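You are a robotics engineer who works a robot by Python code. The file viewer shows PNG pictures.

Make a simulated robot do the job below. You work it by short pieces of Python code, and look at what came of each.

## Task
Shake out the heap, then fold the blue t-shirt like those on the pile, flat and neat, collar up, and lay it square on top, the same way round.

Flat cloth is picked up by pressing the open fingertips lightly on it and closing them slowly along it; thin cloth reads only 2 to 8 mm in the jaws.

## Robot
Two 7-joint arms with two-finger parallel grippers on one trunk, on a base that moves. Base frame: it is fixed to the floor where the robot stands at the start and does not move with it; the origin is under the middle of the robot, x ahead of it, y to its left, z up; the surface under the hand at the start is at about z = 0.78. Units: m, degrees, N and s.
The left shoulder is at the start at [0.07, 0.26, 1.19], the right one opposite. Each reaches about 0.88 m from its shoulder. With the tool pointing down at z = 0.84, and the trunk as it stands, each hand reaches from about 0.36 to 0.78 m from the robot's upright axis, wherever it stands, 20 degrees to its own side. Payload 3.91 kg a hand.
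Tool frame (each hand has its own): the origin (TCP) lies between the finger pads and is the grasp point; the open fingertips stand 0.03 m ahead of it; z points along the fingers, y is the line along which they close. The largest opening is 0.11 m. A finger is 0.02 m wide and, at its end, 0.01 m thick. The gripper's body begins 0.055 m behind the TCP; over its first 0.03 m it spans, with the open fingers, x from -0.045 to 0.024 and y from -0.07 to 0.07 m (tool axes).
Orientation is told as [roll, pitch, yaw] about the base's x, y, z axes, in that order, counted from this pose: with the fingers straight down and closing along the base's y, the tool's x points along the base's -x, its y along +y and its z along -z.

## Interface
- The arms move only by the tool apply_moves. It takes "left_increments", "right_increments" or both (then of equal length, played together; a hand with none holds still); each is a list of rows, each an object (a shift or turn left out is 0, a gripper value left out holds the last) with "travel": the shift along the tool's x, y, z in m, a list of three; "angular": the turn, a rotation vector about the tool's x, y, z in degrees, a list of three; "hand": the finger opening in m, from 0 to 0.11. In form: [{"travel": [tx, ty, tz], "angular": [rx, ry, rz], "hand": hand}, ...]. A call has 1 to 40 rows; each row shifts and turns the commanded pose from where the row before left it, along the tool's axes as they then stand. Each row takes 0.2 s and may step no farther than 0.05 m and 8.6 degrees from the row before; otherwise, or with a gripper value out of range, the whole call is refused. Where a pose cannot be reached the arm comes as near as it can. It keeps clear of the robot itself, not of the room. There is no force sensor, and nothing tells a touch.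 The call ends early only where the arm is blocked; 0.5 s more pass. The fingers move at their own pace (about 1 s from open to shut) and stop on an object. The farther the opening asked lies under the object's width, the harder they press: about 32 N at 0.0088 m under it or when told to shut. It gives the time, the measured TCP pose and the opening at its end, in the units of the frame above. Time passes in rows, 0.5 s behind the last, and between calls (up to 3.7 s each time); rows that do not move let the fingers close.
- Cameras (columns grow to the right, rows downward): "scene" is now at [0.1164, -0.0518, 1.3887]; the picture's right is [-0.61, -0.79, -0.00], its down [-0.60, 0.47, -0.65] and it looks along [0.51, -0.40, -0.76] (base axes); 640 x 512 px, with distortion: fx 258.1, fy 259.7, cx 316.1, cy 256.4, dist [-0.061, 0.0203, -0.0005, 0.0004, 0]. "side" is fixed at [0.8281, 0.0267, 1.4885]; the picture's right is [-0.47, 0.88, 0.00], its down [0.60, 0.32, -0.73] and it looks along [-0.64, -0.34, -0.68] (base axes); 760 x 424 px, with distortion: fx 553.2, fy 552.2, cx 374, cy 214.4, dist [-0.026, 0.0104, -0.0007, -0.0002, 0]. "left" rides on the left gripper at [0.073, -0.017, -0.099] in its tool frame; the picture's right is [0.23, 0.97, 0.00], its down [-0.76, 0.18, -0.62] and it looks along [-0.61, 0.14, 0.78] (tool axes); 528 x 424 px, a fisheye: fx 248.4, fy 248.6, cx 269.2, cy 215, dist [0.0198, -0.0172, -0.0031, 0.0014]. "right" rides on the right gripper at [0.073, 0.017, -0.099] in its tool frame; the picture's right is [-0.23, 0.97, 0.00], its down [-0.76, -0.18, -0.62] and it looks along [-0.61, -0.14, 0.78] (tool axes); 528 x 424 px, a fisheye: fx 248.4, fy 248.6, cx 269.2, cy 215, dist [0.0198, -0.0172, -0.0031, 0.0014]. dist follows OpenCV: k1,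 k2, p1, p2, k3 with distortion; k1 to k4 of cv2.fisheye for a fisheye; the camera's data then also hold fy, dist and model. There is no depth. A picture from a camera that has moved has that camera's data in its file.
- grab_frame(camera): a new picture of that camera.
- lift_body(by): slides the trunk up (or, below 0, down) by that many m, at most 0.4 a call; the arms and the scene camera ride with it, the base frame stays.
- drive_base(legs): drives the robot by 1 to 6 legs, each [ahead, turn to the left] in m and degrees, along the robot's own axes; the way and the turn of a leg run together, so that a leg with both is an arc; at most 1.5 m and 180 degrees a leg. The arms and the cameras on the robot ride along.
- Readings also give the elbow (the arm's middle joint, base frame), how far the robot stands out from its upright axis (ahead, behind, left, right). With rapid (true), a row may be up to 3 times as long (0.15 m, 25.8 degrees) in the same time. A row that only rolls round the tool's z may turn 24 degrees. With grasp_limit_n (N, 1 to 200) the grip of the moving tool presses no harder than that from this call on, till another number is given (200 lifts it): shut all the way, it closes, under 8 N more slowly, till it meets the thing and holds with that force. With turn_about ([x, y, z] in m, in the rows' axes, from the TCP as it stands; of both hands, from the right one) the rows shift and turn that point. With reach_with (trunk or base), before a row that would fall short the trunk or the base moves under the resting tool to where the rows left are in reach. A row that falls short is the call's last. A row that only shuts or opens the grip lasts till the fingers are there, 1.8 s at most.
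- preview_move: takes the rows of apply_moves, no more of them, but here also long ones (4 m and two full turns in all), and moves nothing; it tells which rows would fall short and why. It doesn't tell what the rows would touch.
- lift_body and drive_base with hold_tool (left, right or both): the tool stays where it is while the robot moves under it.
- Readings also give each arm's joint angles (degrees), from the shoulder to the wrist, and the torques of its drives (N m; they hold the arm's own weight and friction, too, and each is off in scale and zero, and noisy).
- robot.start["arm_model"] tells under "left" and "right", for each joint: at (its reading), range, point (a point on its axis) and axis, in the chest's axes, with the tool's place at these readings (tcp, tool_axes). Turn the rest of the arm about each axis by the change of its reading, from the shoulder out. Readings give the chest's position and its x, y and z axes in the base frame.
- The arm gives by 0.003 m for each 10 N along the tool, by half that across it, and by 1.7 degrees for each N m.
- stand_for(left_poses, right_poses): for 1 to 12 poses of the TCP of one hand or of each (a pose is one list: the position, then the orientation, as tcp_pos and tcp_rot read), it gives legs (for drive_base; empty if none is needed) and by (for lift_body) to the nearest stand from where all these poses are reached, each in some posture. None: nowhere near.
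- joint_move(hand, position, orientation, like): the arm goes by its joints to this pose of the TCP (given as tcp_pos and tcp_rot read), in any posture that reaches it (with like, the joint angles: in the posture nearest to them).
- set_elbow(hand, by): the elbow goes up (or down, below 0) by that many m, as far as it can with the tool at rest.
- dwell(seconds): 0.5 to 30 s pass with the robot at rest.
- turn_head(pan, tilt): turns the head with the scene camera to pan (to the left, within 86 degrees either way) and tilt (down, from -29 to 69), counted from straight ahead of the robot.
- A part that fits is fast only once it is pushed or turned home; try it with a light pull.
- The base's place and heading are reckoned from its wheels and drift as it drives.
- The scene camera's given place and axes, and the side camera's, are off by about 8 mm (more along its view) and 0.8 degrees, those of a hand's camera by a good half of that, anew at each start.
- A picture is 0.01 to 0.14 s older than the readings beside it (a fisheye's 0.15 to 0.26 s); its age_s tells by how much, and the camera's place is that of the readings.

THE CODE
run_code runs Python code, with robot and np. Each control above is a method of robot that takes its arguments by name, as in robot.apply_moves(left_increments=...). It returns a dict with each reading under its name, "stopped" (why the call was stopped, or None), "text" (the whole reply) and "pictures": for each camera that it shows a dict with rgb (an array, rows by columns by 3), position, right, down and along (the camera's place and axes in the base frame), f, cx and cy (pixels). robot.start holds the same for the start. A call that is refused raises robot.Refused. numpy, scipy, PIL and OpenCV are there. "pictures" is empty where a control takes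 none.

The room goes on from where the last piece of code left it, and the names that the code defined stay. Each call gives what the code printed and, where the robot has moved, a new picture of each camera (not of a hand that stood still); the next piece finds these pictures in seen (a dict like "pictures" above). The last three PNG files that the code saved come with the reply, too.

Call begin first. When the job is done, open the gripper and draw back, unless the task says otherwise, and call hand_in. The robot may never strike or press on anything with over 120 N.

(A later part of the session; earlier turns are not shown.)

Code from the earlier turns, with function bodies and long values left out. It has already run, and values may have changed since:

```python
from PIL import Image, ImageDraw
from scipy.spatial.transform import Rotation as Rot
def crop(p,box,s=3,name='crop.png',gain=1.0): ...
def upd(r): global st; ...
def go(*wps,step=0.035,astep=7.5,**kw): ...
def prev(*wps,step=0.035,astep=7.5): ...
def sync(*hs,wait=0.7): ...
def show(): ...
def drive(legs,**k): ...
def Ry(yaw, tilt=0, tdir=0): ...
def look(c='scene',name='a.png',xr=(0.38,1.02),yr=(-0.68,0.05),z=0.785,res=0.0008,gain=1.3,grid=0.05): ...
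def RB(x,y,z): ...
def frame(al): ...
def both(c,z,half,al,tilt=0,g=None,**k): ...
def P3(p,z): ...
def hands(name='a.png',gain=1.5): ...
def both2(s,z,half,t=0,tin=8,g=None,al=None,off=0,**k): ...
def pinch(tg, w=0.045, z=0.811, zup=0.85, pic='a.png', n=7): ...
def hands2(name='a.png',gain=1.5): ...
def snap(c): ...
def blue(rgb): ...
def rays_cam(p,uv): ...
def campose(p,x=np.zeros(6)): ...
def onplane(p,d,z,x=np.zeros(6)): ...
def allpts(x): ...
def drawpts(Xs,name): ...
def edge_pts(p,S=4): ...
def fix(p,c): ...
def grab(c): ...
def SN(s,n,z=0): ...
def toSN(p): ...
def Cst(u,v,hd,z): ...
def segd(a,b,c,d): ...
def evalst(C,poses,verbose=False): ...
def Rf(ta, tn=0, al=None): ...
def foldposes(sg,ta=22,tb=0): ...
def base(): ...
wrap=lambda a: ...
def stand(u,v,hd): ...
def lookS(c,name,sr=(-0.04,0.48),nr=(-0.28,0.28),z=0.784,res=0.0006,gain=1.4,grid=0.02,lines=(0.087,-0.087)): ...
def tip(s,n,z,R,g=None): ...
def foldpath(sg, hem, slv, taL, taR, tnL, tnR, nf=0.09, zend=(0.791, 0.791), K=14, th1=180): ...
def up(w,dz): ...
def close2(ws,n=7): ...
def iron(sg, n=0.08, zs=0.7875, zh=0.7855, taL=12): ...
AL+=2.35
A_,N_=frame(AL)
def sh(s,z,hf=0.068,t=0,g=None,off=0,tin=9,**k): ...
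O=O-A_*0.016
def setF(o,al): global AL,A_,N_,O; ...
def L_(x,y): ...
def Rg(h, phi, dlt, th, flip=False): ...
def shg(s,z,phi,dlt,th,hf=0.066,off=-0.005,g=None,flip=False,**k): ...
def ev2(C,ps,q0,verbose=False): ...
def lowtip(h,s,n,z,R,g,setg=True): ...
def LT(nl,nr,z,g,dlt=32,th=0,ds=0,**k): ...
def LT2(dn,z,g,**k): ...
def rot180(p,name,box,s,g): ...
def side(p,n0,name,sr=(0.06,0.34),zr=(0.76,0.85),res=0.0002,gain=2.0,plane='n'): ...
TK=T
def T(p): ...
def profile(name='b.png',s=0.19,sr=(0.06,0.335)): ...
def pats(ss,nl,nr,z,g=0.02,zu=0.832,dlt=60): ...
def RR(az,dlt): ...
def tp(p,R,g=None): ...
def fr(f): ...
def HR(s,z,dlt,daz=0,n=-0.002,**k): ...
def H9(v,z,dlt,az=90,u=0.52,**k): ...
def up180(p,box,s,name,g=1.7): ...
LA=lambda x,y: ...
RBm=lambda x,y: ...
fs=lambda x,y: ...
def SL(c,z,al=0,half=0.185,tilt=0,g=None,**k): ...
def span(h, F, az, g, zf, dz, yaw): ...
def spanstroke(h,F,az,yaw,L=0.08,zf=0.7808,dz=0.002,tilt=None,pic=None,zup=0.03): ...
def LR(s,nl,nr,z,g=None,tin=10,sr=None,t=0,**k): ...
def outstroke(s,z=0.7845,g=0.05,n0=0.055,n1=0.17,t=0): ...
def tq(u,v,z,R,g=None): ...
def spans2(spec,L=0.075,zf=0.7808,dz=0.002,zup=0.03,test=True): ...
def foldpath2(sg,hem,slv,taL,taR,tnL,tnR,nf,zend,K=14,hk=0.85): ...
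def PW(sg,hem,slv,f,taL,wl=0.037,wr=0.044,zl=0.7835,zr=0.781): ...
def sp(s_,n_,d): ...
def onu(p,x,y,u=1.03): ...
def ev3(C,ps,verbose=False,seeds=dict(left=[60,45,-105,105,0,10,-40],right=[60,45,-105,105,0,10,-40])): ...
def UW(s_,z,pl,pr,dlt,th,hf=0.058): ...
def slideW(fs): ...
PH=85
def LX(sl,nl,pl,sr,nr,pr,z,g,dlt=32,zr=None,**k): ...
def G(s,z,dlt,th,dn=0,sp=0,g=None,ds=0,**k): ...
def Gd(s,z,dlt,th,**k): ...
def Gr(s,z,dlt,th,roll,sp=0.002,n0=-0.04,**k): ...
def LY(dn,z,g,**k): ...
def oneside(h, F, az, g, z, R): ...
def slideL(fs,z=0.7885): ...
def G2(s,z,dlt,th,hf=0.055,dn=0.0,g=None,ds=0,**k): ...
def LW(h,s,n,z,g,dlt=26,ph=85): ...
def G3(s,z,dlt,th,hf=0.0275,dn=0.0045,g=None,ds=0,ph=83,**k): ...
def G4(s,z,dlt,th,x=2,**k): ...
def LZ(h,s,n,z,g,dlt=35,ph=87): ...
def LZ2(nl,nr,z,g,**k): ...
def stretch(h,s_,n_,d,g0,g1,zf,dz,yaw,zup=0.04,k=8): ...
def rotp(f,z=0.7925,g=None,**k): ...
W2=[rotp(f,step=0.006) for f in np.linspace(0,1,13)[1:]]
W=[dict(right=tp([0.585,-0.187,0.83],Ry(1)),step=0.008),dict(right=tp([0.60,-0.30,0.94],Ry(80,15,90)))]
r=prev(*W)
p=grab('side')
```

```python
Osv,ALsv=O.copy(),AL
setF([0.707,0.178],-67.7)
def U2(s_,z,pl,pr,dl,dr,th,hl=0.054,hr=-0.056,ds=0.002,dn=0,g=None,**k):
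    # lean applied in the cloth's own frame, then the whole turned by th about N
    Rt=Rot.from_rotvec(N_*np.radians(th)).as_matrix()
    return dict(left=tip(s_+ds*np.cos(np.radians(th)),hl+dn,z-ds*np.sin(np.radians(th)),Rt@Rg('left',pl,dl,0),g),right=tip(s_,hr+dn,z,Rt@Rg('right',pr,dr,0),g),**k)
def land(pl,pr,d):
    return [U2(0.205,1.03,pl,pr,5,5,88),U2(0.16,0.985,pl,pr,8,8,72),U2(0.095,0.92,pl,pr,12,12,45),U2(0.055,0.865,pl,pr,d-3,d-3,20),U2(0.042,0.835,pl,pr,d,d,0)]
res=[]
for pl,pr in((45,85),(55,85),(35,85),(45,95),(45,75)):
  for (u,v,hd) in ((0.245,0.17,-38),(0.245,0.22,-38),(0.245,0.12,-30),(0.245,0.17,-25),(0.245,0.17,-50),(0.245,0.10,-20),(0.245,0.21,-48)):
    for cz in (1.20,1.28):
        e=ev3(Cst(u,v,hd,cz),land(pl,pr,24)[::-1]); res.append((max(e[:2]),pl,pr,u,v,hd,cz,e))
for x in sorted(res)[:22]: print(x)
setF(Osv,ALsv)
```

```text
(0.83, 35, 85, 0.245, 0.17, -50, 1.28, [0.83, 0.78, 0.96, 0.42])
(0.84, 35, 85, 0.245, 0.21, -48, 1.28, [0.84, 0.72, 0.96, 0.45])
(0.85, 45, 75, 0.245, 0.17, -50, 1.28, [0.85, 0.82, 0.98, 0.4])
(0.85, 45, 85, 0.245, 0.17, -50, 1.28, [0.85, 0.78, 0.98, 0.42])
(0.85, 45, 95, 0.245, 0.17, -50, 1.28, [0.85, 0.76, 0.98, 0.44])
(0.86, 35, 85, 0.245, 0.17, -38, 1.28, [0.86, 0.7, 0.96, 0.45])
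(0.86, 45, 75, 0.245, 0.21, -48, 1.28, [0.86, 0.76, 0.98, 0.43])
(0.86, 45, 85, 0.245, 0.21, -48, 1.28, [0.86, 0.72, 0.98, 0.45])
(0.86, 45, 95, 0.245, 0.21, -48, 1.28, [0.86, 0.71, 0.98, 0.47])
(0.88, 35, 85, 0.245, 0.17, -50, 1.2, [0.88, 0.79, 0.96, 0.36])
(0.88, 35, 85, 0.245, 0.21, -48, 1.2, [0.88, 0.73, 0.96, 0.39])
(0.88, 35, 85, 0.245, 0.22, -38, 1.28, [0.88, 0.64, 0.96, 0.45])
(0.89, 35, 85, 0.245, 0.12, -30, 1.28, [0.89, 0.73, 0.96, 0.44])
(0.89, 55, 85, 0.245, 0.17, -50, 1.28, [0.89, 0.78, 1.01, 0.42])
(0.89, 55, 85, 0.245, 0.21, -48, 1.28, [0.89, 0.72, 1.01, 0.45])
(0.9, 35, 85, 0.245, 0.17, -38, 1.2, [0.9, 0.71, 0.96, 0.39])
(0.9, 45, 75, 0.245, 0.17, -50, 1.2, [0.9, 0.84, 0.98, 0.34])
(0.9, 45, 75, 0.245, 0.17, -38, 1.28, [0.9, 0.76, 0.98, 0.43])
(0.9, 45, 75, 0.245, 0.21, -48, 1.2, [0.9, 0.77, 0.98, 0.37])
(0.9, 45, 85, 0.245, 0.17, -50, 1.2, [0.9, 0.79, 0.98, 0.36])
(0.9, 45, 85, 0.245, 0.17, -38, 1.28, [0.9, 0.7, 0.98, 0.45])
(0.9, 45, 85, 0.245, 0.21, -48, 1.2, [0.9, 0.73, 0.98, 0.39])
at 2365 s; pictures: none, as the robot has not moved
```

```python
setF([0.707,0.178],-67.7)
for pl,pr,stn in ((45,85,(0.245,0.19,-46,1.28)),(30,85,(0.245,0.19,-44,1.28)),(15,85,(0.245,0.19,-44,1.28)),(0,85,(0.245,0.19,-44,1.28))):
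    print(pl,pr,stn); print(ev3(Cst(*stn),land(pl,pr,24)[::-1],verbose=True))
setF(Osv,ALsv)
```

```text
45 85 (0.245, 0.19, -46, 1.28)
left [0.784 0.183 0.847] [  8.  73. -53.  95. -12.  37. -55.] 0.37 0.0 elb [0.76 0.54 1.15] wr [0.85 0.34 0.92]
right [0.645 0.11  0.847] [ 19.  -0. -82.  92.   9. -33. -70.] 0.73 0.0 elb [ 0.22 -0.11  0.92] wr [0.48 0.06 0.92]
left [0.791 0.167 0.881] [ 21.  75. -54. 100. -32.  29. -40.] 0.38 0.0 elb [0.78 0.53 1.17] wr [0.87 0.3  0.99]
right [0.651 0.094 0.876] [ 25.   3. -78.  95.  -4. -30. -41.] 0.7 0.0 elb [ 0.23 -0.15  0.94] wr [0.49 0.02 0.95]
left [0.809 0.127 0.938] [ 56.  72. -77.  99. -46.  31. -17.] 0.55 0.0 elb [0.82 0.48 1.2 ] wr [0.91 0.24 1.06]
right [0.665 0.055 0.926] [ 29.   6. -75.  97.  -6. -20. -12.] 0.66 0.0 elb [ 0.23 -0.19  0.95] wr [ 0.5  -0.03  0.97]
left [0.836 0.06  1.004] [  92.   55. -108.   85.  -58.   45.    4.] 0.74 0.0 elb [0.86 0.35 1.28] wr [0.95 0.13 1.14]
right [ 0.69  -0.005  0.989] [ 39.  10. -73.  98. -10. -14.  24.] 0.61 0.0 elb [ 0.25 -0.24  0.99] wr [ 0.52 -0.1   1.01]
left [0.855 0.015 1.049] [ 103.   39. -127.   69.  -60.   64.   11.] 0.86 0.0 elb [0.85 0.25 1.33] wr [0.98 0.05 1.18]
right [ 0.706 -0.047  1.033] [ 45.  12. -71.  99. -11. -12.  46.] 0.59 0.0 elb [ 0.26 -0.27  1.02] wr [ 0.54 -0.13  1.05]
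[0.86, 0.73, 0.98, 0.44]
30 85 (0.245, 0.19, -44, 1.28)
left [0.777 0.185 0.847] [  4.  73. -58. 102.   6.  23. -46.] 0.41 0.0 elb [0.74 0.57 1.15] wr [0.8  0.36 0.92]
right [0.645 0.11  0.847] [ 19.   1. -81.  93.  11. -34. -71.] 0.72 0.0 elb [ 0.22 -0.12  0.92] wr [0.48 0.06 0.92]
left [0.784 0.169 0.883] [ 11.  76. -48. 111. -21.  11. -32.] 0.53 0.0 elb [0.76 0.56 1.17] wr [0.82 0.31 1.  ]
right [0.651 0.094 0.876] [ 24.   4. -77.  96.  -3. -30. -42.] 0.68 0.0 elb [ 0.23 -0.15  0.94] wr [0.49 0.02 0.95]
left [0.802 0.127 0.941] [ 51.  73. -70. 111. -44.  10.  -6.] 0.54 0.0 elb [0.8  0.51 1.2 ] wr [0.86 0.24 1.08]
right [0.665 0.055 0.926] [ 28.   8. -74.  99.  -5. -20. -13.] 0.64 0.0 elb [ 0.23 -0.19  0.95] wr [ 0.5  -0.03  0.97]
left [0.83  0.059 1.009] [  95.   54. -107.   96.  -59.   27.   16.] 0.72 0.0 elb [0.85 0.37 1.29] wr [0.91 0.12 1.17]
right [ 0.69  -0.005  0.989] [ 38.  12. -71. 100. -10. -15.  24.] 0.59 0.0 elb [ 0.25 -0.24  0.99] wr [ 0.52 -0.1   1.01]
left [0.849 0.013 1.054] [ 107.   36. -123.   78.  -63.   47.   19.] 0.84 0.0 elb [0.84 0.26 1.36] wr [0.94 0.04 1.22]
right [ 0.706 -0.047  1.033] [ 43.  14. -69. 101. -11. -14.  46.] 0.57 0.0 elb [ 0.26 -0.27  1.02] wr [ 0.54 -0.13  1.05]
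[0.84, 0.72, 0.94, 0.44]
15 85 (0.245, 0.19, -44, 1.28)
left [0.77  0.185 0.847] [  0.  73. -63. 110.  23.   7. -43.] 0.52 0.0 elb [0.73 0.57 1.14] wr [0.75 0.36 0.92]
right [0.645 0.11  0.847] [ 19.   1. -81.  93.  11. -34. -71.] 0.72 0.0 elb [ 0.22 -0.12  0.92] wr [0.48 0.06 0.92]
left [0.777 0.169 0.884] [  8.  78. -54. 120.  -6.  -9. -27.] 0.67 0.0 elb [0.75 0.57 1.18] wr [0.77 0.31 1.01]
right [0.651 0.094 0.876] [ 24.   4. -77.  96.  -3. -30. -42.] 0.68 0.0 elb [ 0.23 -0.15  0.94] wr [0.49 0.02 0.95]
left [0.795 0.127 0.943] [ 49.  74. -68. 123. -44. -12.   4.] 0.71 0.0 elb [0.8  0.51 1.2 ] wr [0.8  0.24 1.1 ]
right [0.665 0.055 0.926] [ 28.   8. -74.  99.  -5. -20. -13.] 0.64 0.0 elb [ 0.23 -0.19  0.95] wr [ 0.5  -0.03  0.97]
left [0.823 0.057 1.012] [ 100.   52. -109.  107.  -62.   11.   29.] 0.74 0.0 elb [0.85 0.36 1.32] wr [0.86 0.1  1.19]
right [ 0.69  -0.005  0.989] [ 38.  12. -71. 100. -10. -15.  24.] 0.59 0.0 elb [ 0.25 -0.24  0.99] wr [ 0.52 -0.1   1.01]
left [0.843 0.01  1.057] [ 111.   34. -123.   87.  -65.   33.   29.] 0.84 0.0 elb [0.83 0.25 1.38] wr [0.89 0.02 1.24]
right [ 0.706 -0.047  1.033] [ 43.  14. -69. 101. -11. -14.  46.] 0.57 0.0 elb [ 0.26 -0.27  1.02] wr [ 0.54 -0.13  1.05]
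[0.84, 0.72, 0.89, 0.4]
0 85 (0.245, 0.19, -44, 1.28)
left [0.763 0.183 0.847] [ -5.  69. -64. 116.  36.  -8. -46.] 0.6 0.0 elb [0.71 0.57 1.11] wr [0.7  0.34 0.92]
right [0.645 0.11  0.847] [ 19.   1. -81.  93.  11. -34. -71.] 0.72 0.0 elb [ 0.22 -0.12  0.92] wr [0.48 0.06 0.92]
left [0.77  0.167 0.884] [  6.  75. -58. 128.   8. -31. -30.] 0.77 0.0 elb [0.75 0.57 1.16] wr [0.72 0.3  1.01]
right [0.651 0.094 0.876] [ 24.   4. -77.  96.  -3. -30. -42.] 0.68 0.0 elb [ 0.23 -0.15  0.94] wr [0.49 0.02 0.95]
left [0.787 0.124 0.944] [ 58.  71. -79. 132. -49. -36.  19.] 0.83 0.0 elb [0.81 0.48 1.2 ] wr [0.75 0.22 1.1 ]
right [0.665 0.055 0.926] [ 28.   8. -74.  99.  -5. -20. -13.] 0.64 0.0 elb [ 0.23 -0.19  0.95] wr [ 0.5  -0.03  0.97]
left [0.816 0.055 1.013] [ 106.   45. -117.  115.  -65.   -3.   44.] 0.79 0.0 elb [0.85 0.31 1.35] wr [0.8  0.09 1.2 ]
right [ 0.69  -0.005  0.989] [ 38.  12. -71. 100. -10. -15.  24.] 0.59 0.0 elb [ 0.25 -0.24  0.99] wr [ 0.52 -0.1   1.01]
left [0.835 0.007 1.058] [ 115.   29. -127.   95.  -67.   21.   39.] 0.86 0.0 elb [0.82 0.22 1.41] wr [ 0.84 -0.    1.25]
right [ 0.706 -0.047  1.033] [ 43.  14. -69. 101. -11. -14.  46.] 0.57 0.0 elb [ 0.26 -0.27  1.02] wr [ 0.54 -0.13  1.05]
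[0.86, 0.72, 0.85, 0.36]
at 2365 s; pictures: none, as the robot has not moved
```

```python
setF([0.474,-0.192],3.7)   # s=0 at collar points
go(dict(left=(RB(0.48,0.16,0.96),Ry(-88,25,-88),0.05),right=(RB(0.50,-0.17,0.96),Ry(88,25,88),0.05)))
r=drive([[-0.10,0]]); print(r['stopped'],base())
O0=O.copy(); AL0=AL; O1=np.array([0.366,-0.06,0]); AL1=0.0
W=[TK(0.125,0.056,-0.056,0.86,0.05,dlt=62),dict(left=(None,),n=2)]
r=prev(*W); assert 'short' not in r['text']
go(*W); show()
a=lookS('left','a.png',sr=(-0.03,0.25),nr=(-0.12,0.12),res=0.0003,gain=2.0,z=0.797)
b=lookS('right','b.png',sr=(-0.03,0.25),nr=(-0.12,0.12),res=0.0003,gain=2.0,z=0.797)
c=lookS('scene','c.png',sr=(-0.06,0.27),nr=(-0.14,0.14),res=0.0004,z=0.797)
```

```text
None (np.float64(-0.006273888307317657), np.float64(-0.060316899170193616), -0.6000000000000014)
every row is in reach
left [ 0.597 -0.113  0.888] [  0.  -28.  -86.4] err [2.4 0.8 1.1] w 0.0502 q [  85    4 -104   65  -49   12   69] elb [0.44 0.19 1.18]
right [ 0.607 -0.253  0.888] [  0.1 -27.8  93.5] err [3.3 0.9 1.9] w 0.0498 q [  88   28 -109   71  -51   25   45] elb [ 0.4  -0.48  1.2 ]
t 2372.1 chest [-0.007 -0.062  1.227]
at 2372 s; pictures: scene, right, left, side, a.png, b.png, c.png
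```

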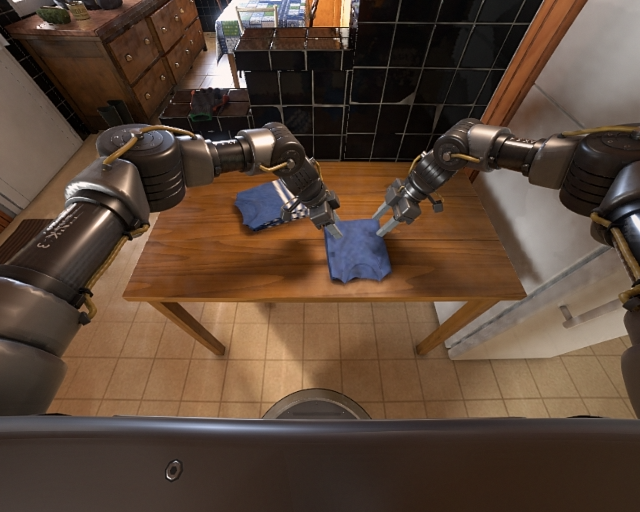

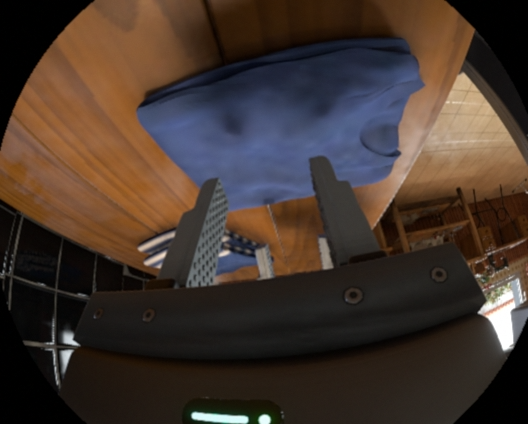

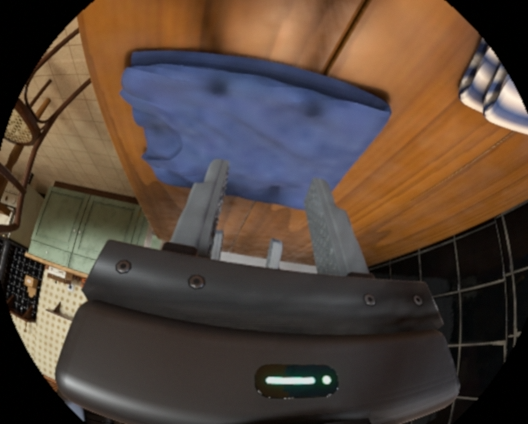

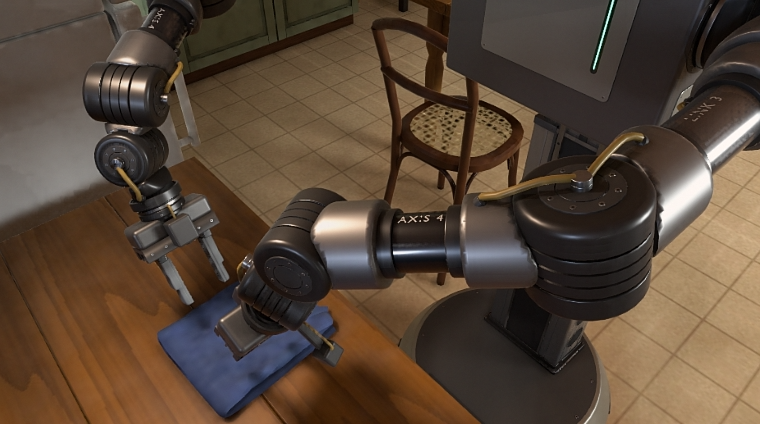

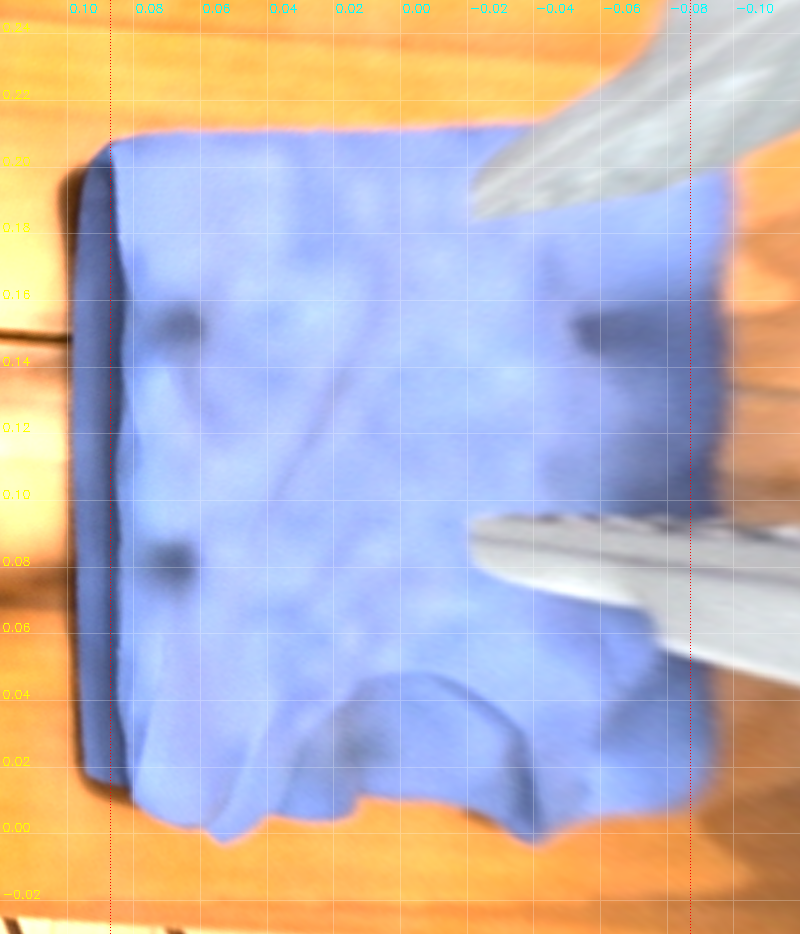

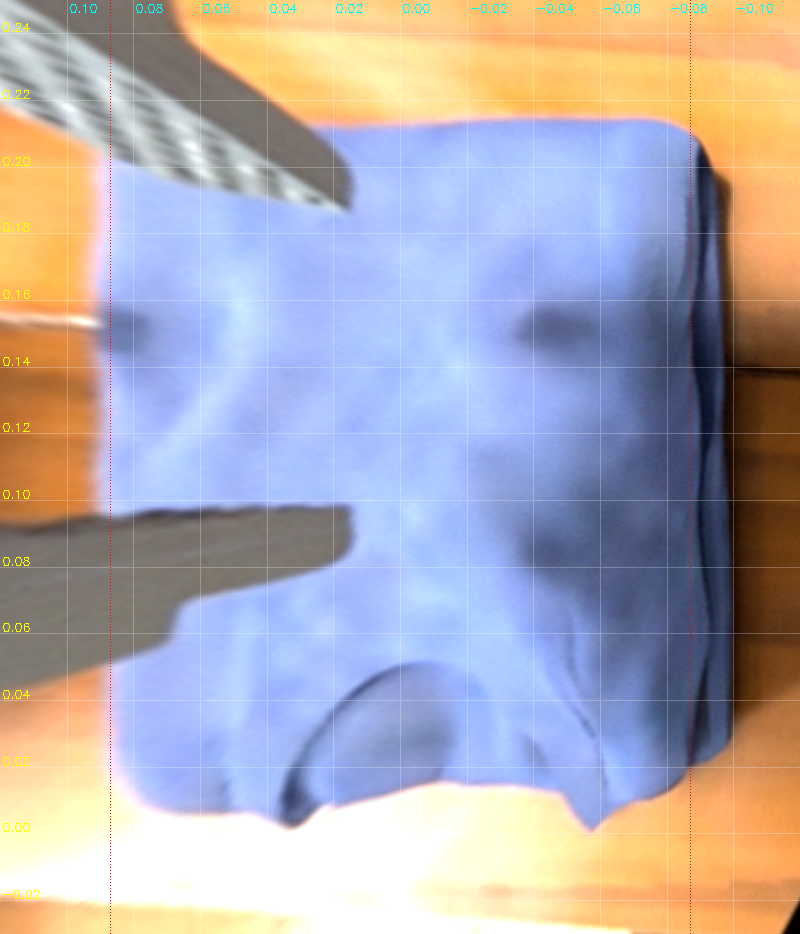

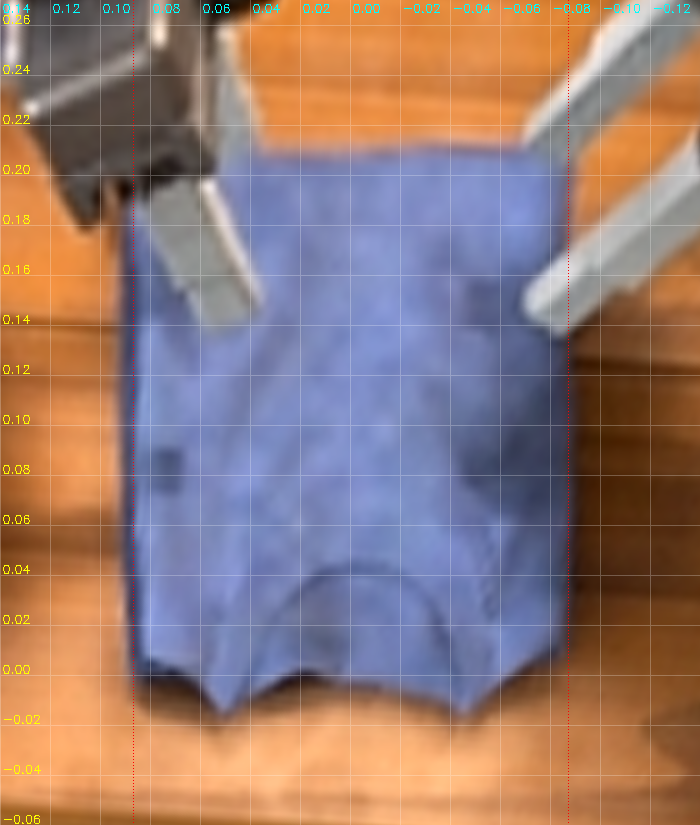

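```python
O1=np.array([0.361,-0.06,0])
W0=[TK(0.13,0.056,-0.056,0.825,dlt=62),TK(0.13,0.056,-0.056,0.797,dlt=62,step=0.007),dict(left=(None,),n=1)]
W1=[]
for fu,fv in ((0.25,0.1),(0.5,0.4),(0.7,0.8),(0.8,1.0),(1,1)):
    setF(O0+(O1-O0)*np.array([fu,fv,0]),AL0+(AL1-AL0)*fv); W1.append(TK(0.13,0.056,-0.056,0.797,dlt=62,step=0.008))
W2=[dict(left=(None,),n=1),TK(0.13,0.057,-0.057,0.83,dlt=62,step=0.008),TK(0.11,0.09,-0.09,0.89,dlt=62),dict(left=(None,),n=2)]
r=prev(*W0,*W1,*W2); assert 'short' not in r['text']
go(*W0); go(*W1); show(); go(*W2)
a=lookS('left','a.png',sr=(-0.03,0.25),nr=(-0.12,0.16),res=0.0003,gain=2.0,z=0.785)
b=lookS('right','b.png',sr=(-0.03,0.25),nr=(-0.16,0.12),res=0.0003,gain=2.0,z=0.785)
c=lookS('scene','c.png',sr=(-0.06,0.27),nr=(-0.14,0.14),res=0.0004,z=0.797)
```

```text
every row is in reach
left [0.492 0.01  0.824] [  0.1 -28.2 -90.1] err [ 1.4 -0.2  0.7] w 0.0502 q [  77   27 -106   96  -43   -3   66] elb [0.41 0.33 1.14]
right [ 0.49  -0.128  0.822] [ -0.1 -28.   90. ] err [-1.4  2.1 -1.4] w 0.0497 q [  77   24 -106   95  -44   -2   66] elb [ 0.41 -0.46  1.14]
t 2379.3 chest [-0.007 -0.06   1.229]
at 2382 s; pictures: scene, right, left, side, a.png, b.png, c.png
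```

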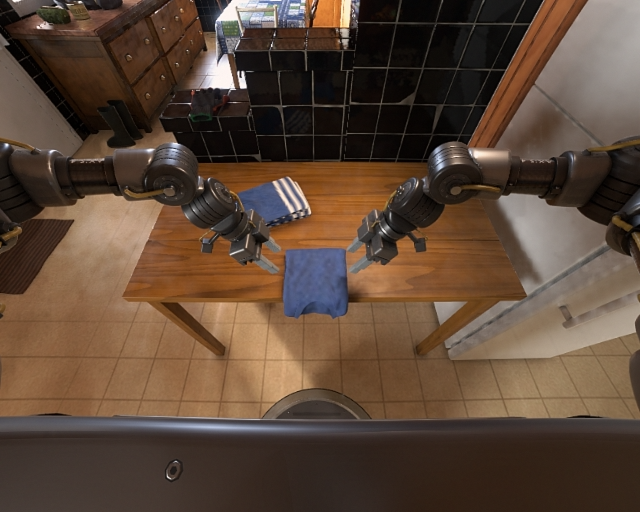

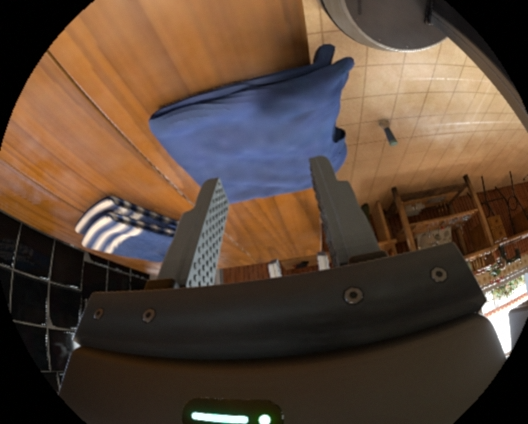

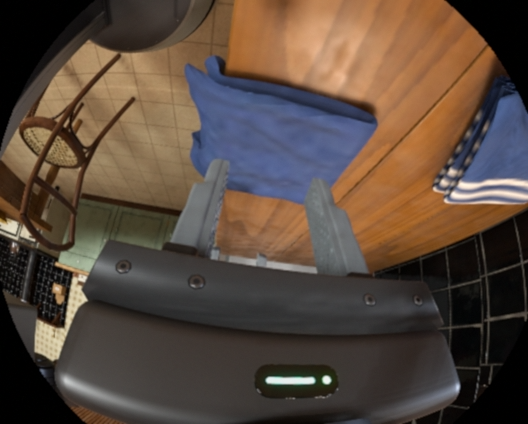

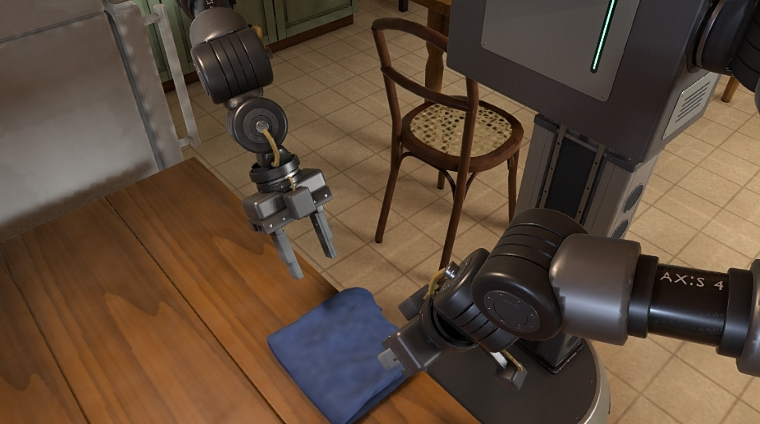

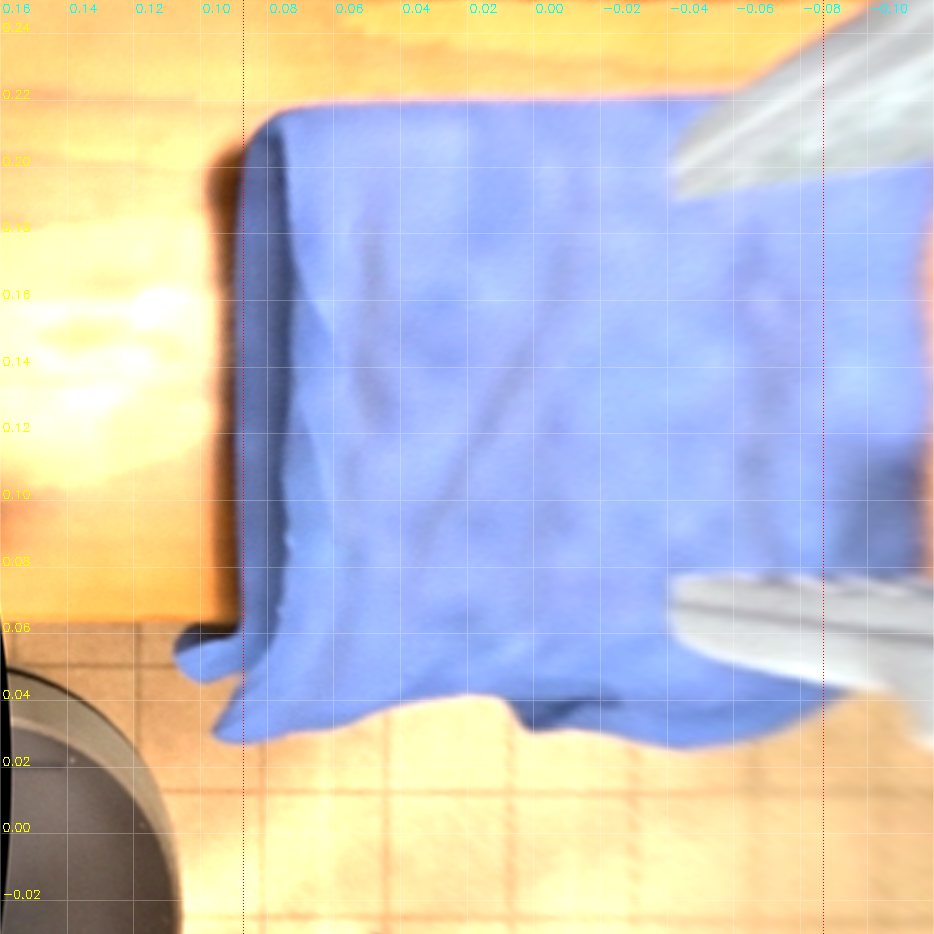

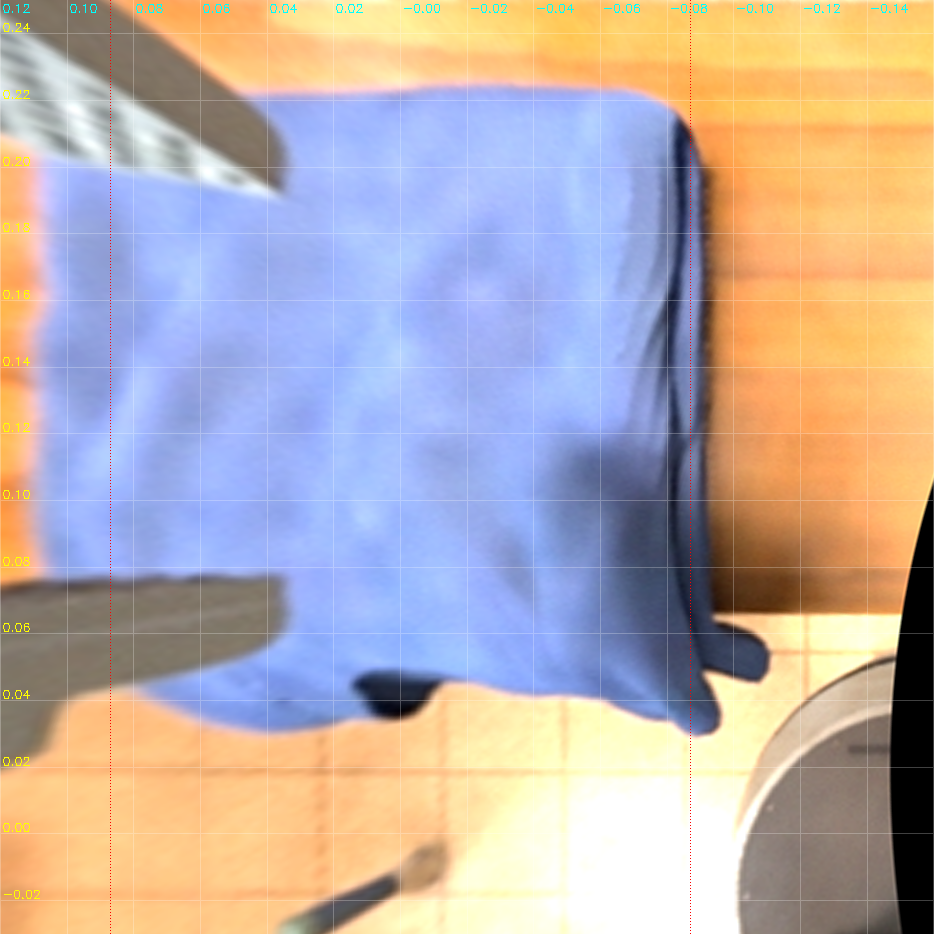

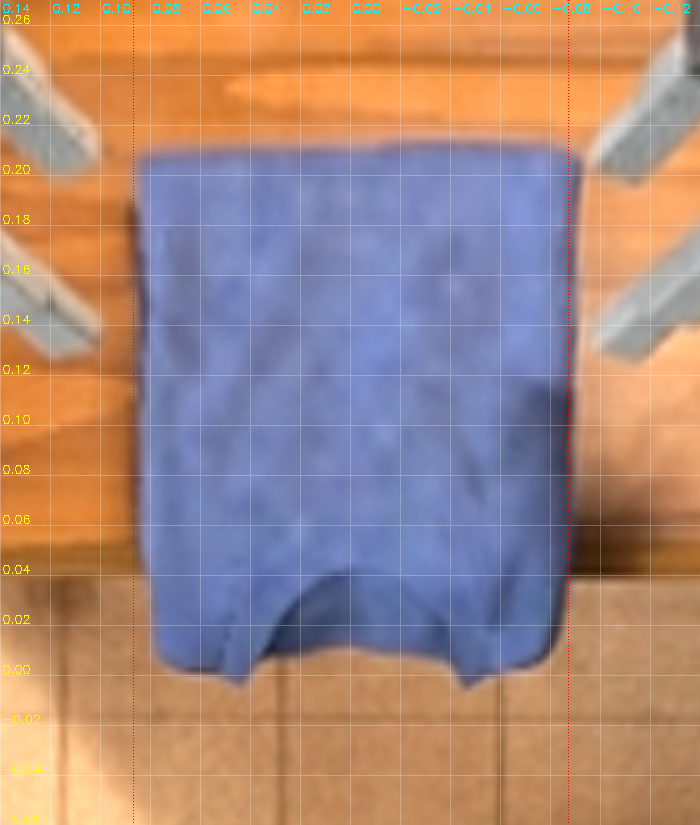

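```python
go(sh(0.05,0.92,0.125,12,0.09))
for h in('left','right'): r=upd(robot.set_elbow(hand=h,by=-0.2))
sync(); show()
w1=shg(0.03,0.90,PH,65,0,hf=0.125,off=0,g=0.07); w2=shg(0.02,0.86,PH,32,0,hf=0.122,off=0,g=0.07); w3=shg(0.028,0.81,PH,32,0,hf=0.118,off=0,g=0.07,step=0.02)
w4=LX(0.036,0.128,80,0.038,-0.126,82,0.755,0.095,step=0.012)
r=prev(w1,w2,w3,w4); assert 'short' not in r['text']
go(w1,w2,w3,w4,dict(left=(None,),n=2)); show()
a=grab('left'); b=grab('right')
print(toSN(a['position']),a['position'][2],toSN(b['position']),b['position'][2])
Image.fromarray(np.hstack([side(a,0.086,None,sr=(-0.02,0.11),zr=(0.71,0.83)),side(b,-0.088,None,sr=(-0.02,0.11),zr=(0.71,0.83),gain=2.6)])).save('a.png')
hands('b.png',2.0)
```

```text
left [0.408 0.071 0.95 ] [ 12.3  -8.8 -91.7] err [0. 0. 0.] w 0.0901 q [ 87  26 -94 133 -82 -20 105] elb [0.42 0.33 1.22]
right [ 0.406 -0.191  0.946] [-12.2  -8.7  91.9] err [0. 0. 0.] w 0.0899 q [ 86  25 -94 132 -83 -21 104] elb [ 0.42 -0.46  1.22]
t 2385.9 chest [-0.008 -0.061  1.246]
every row is in reach
left [0.394 0.068 0.809] [  58.2   -0.3 -170.3] err [-3.1  0.1 -2.5] w 0.0951 q [ 47  51 -94 109 -12   3 -46] elb [0.26 0.47 1.07]
right [ 0.397 -0.184  0.814] [-58.1  -0.3 172.3] err [-1.5  2.5  2.4] w 0.0951 q [ 49  48 -94 107 -16   4 -46] elb [ 0.26 -0.59  1.07]
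t 2390.9 chest [-0.009 -0.061  1.249]
[0.093 0.234] 0.8440270662931646 [ 0.095 -0.217] 0.844762882917521
at 2391 s; pictures: scene, right, left, side, a.png, b.png
```

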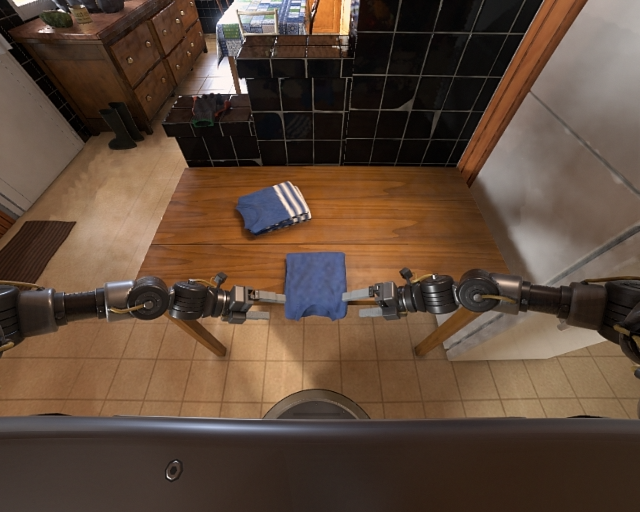

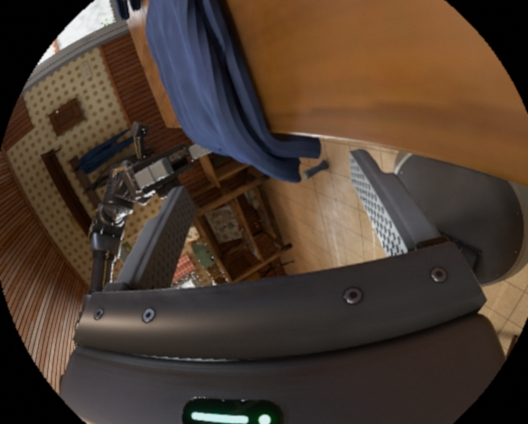

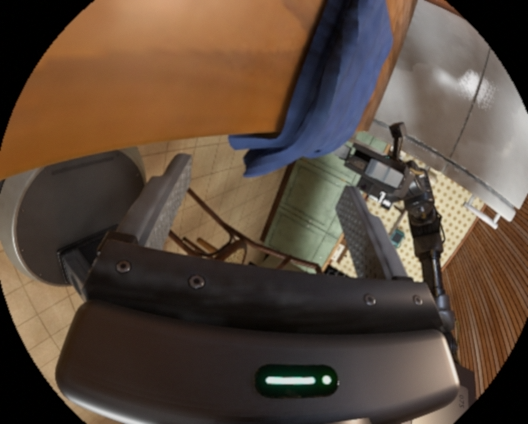

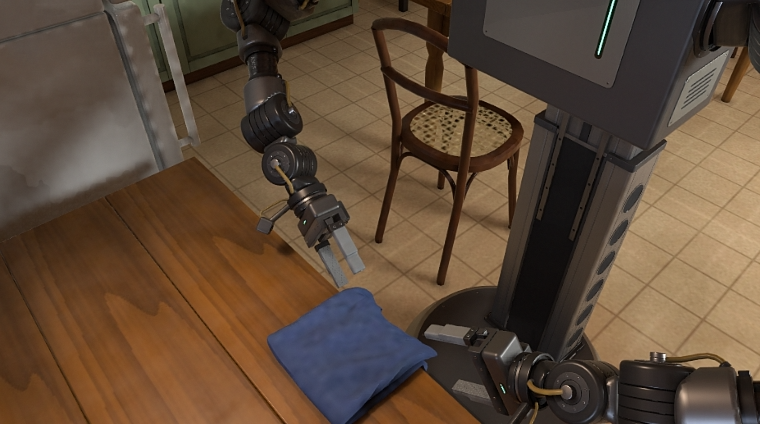

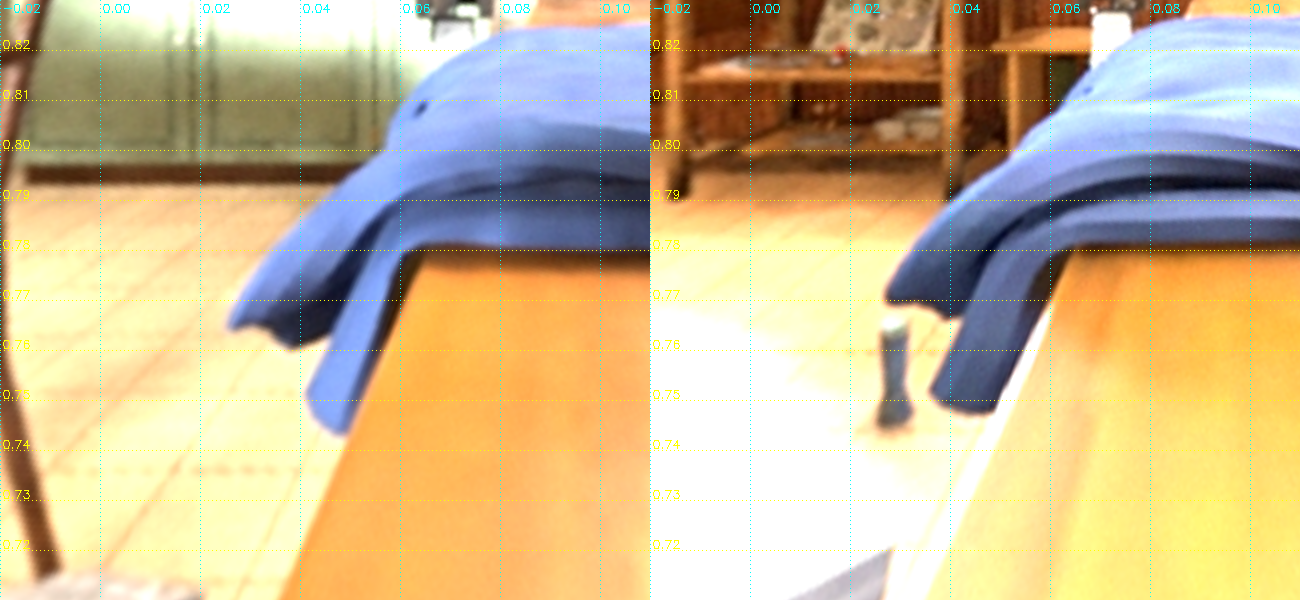

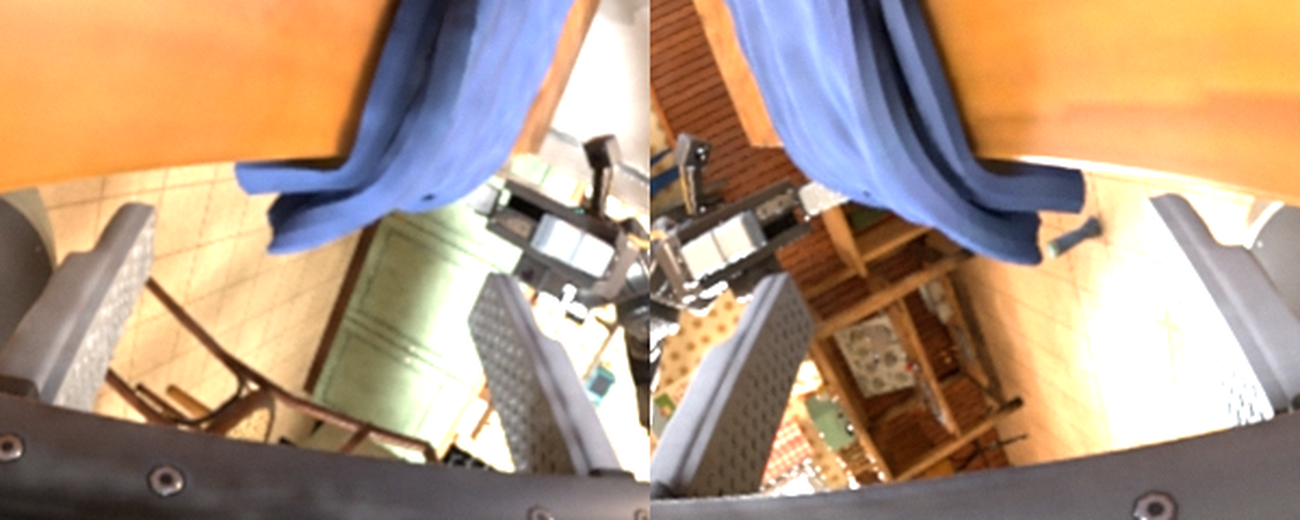

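```python
W=[shg(0.03,0.86,PH,35,0,hf=0.118,off=0,g=0.07),TK(0.10,0.08,-0.08,0.88,0.05,dlt=58),TK(0.135,0.056,-0.056,0.84,dlt=60),dict(left=(None,),n=1),TK(0.135,0.056,-0.056,0.797,dlt=60,step=0.007),dict(left=(None,),n=1),
   TK(0.155,0.056,-0.056,0.797,dlt=60,step=0.004),dict(left=(None,),n=2),TK(0.155,0.057,-0.057,0.83,dlt=60,step=0.008),TK(0.10,0.09,-0.09,0.88,dlt=55)]
W2=[shg(0.03,0.86,PH,35,0,hf=0.118,off=0,g=0.07),LX(0.036,0.128,80,0.038,-0.126,82,0.755,0.095,step=0.014),dict(left=(None,),n=2)]
r=prev(*W,astep=8.5); assert 'short' not in r['text']
go(*W); show(); r=prev(*W2); assert 'short' not in r['text']; go(*W2); show()
def sv(name='a.png',sr=(-0.01,0.12),zr=(0.72,0.84)):
    a=grab('left'); b=grab('right')
    Image.fromarray(np.hstack([side(a,0.086,None,sr=sr,zr=zr),side(b,-0.088,None,sr=sr,zr=zr,gain=2.6)])).save(name)
sv(); hands('b.png',2.0)
c=lookS('scene','c.png',sr=(-0.04,0.29),nr=(-0.14,0.14),res=0.0004,z=0.797)
```

```text
every row is in reach
left [0.458 0.047 0.903] [  0.1 -35.2 -90.1] err [-2.9 -0.4 -1.3] w 0.0499 q [ 72  40 -88 111 -53  -3  66] elb [0.36 0.41 1.15]
right [ 0.461 -0.164  0.904] [ -0.2 -34.9  90.1] err [-0.   3.4 -0.2] w 0.0501 q [ 72  37 -87 110 -54  -3  65] elb [ 0.36 -0.53  1.14]
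t 2399.5 chest [-0.007 -0.061  1.239]
every row is in reach
left [0.395 0.068 0.808] [  58.     0.  -170.2] err [-2.3 -0.6 -2.7] w 0.0949 q [ 48  52 -93 111 -14   1 -45] elb [0.26 0.48 1.06]
right [ 0.397 -0.183  0.813] [-58.   -0.2 172. ] err [-1.7  2.9  2. ] w 0.0957 q [ 49  49 -91 110 -18   2 -45] elb [ 0.26 -0.59  1.05]
t 2403.5 chest [-0.008 -0.061  1.231]
at 2403 s; pictures: scene, side, a.png, b.png, c.png
```

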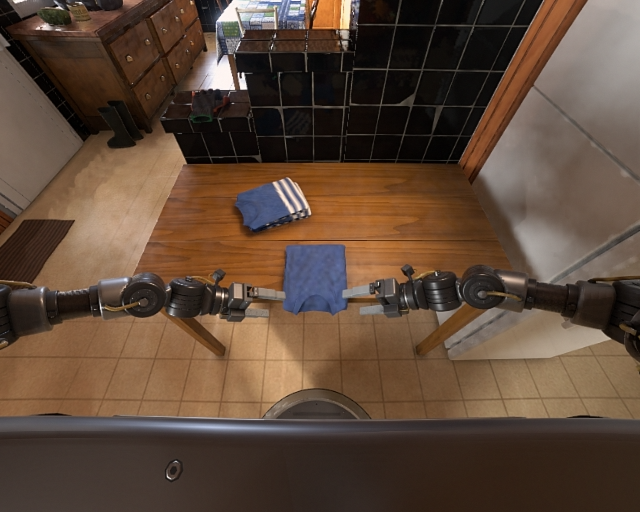

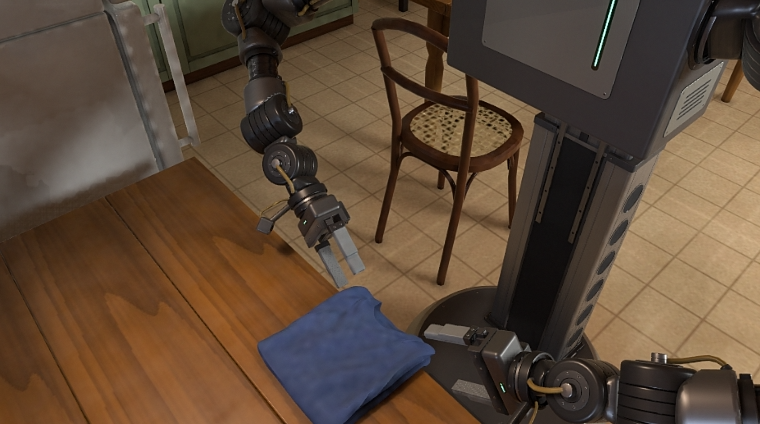

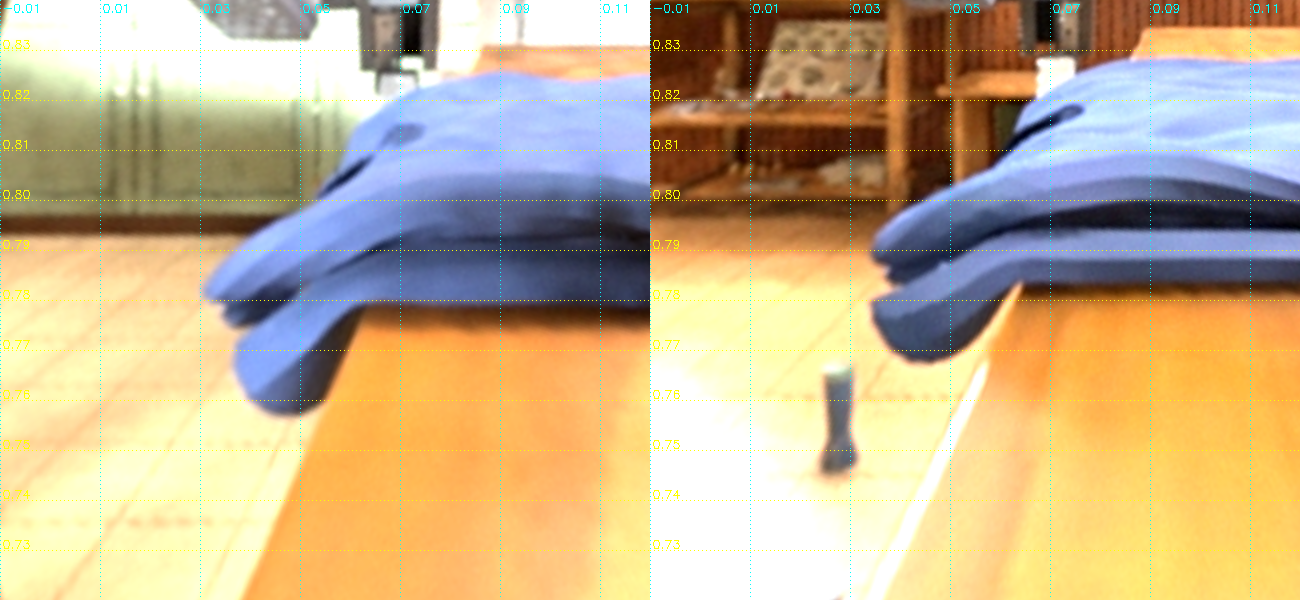

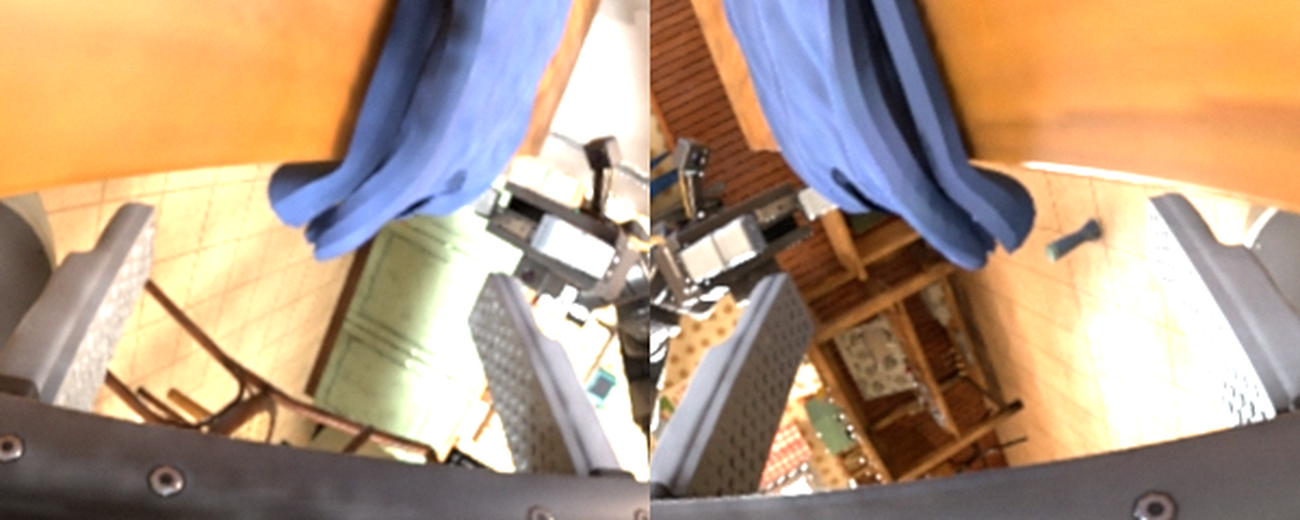

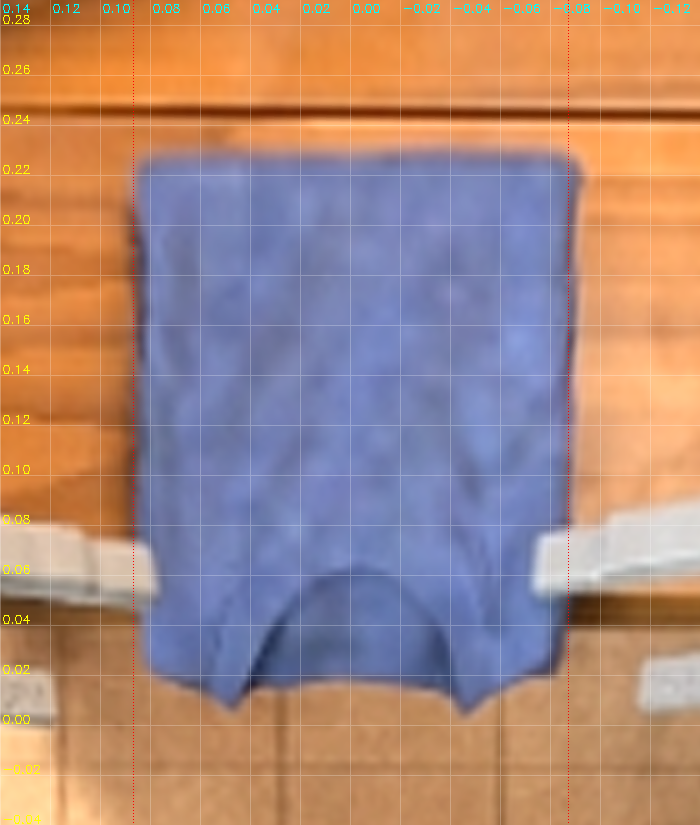

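```python
W=[LX(0.044,0.118,76,0.044,-0.116,77,0.728,0.105,step=0.008),dict(left=(None,),n=2),LX(0.0485,0.060,75,0.0485,-0.059,76,0.728,0.105,step=0.009),dict(left=(None,),n=1)]
W2=[LX(0.0485,0.059,75,0.0485,-0.058,76,0.752,0.095,step=0.005),LX(0.047,0.058,76,0.0475,-0.057,78,0.776,0.08,step=0.004),dict(left=(None,),n=2)]
r=prev(*W,*W2); assert 'short' not in r['text']
go(*W); show(); hands('a.png',2.0)
go(*W2); show(); hands('b.png',2.0); sv('c.png')
```

```text
every row is in reach
left [ 0.408 -0.001  0.785] [  58.1    0.  -165.5] err [-2.4  1.4 -3.4] w 0.1048 q [ 44  42 -91 107 -11  -9 -44] elb [0.28 0.43 1.01]
right [ 0.409 -0.116  0.79 ] [-58.2   0.2 166.3] err [-1.   1.1  1.9] w 0.1053 q [ 45  40 -90 106 -14  -8 -44] elb [ 0.28 -0.54  1.01]
t 2406.6 chest [-0.008 -0.061  1.231]
left [0.404 0.001 0.824] [  58.3   -0.2 -166.3] err [-3.4 -1.3 -1.4] w 0.0795 q [ 48  44 -91 114 -14 -11 -40] elb [0.28 0.44 1.04]
right [ 0.407 -0.12   0.827] [-58.3   0.2 168.1] err [-0.6  1.3  1.6] w 0.0805 q [ 48  42 -89 112 -18 -10 -40] elb [ 0.28 -0.56  1.03]
t 2408.8 chest [-0.007 -0.062  1.232]
at 2409 s; pictures: scene, right, left, side, a.png, b.png, c.png
```

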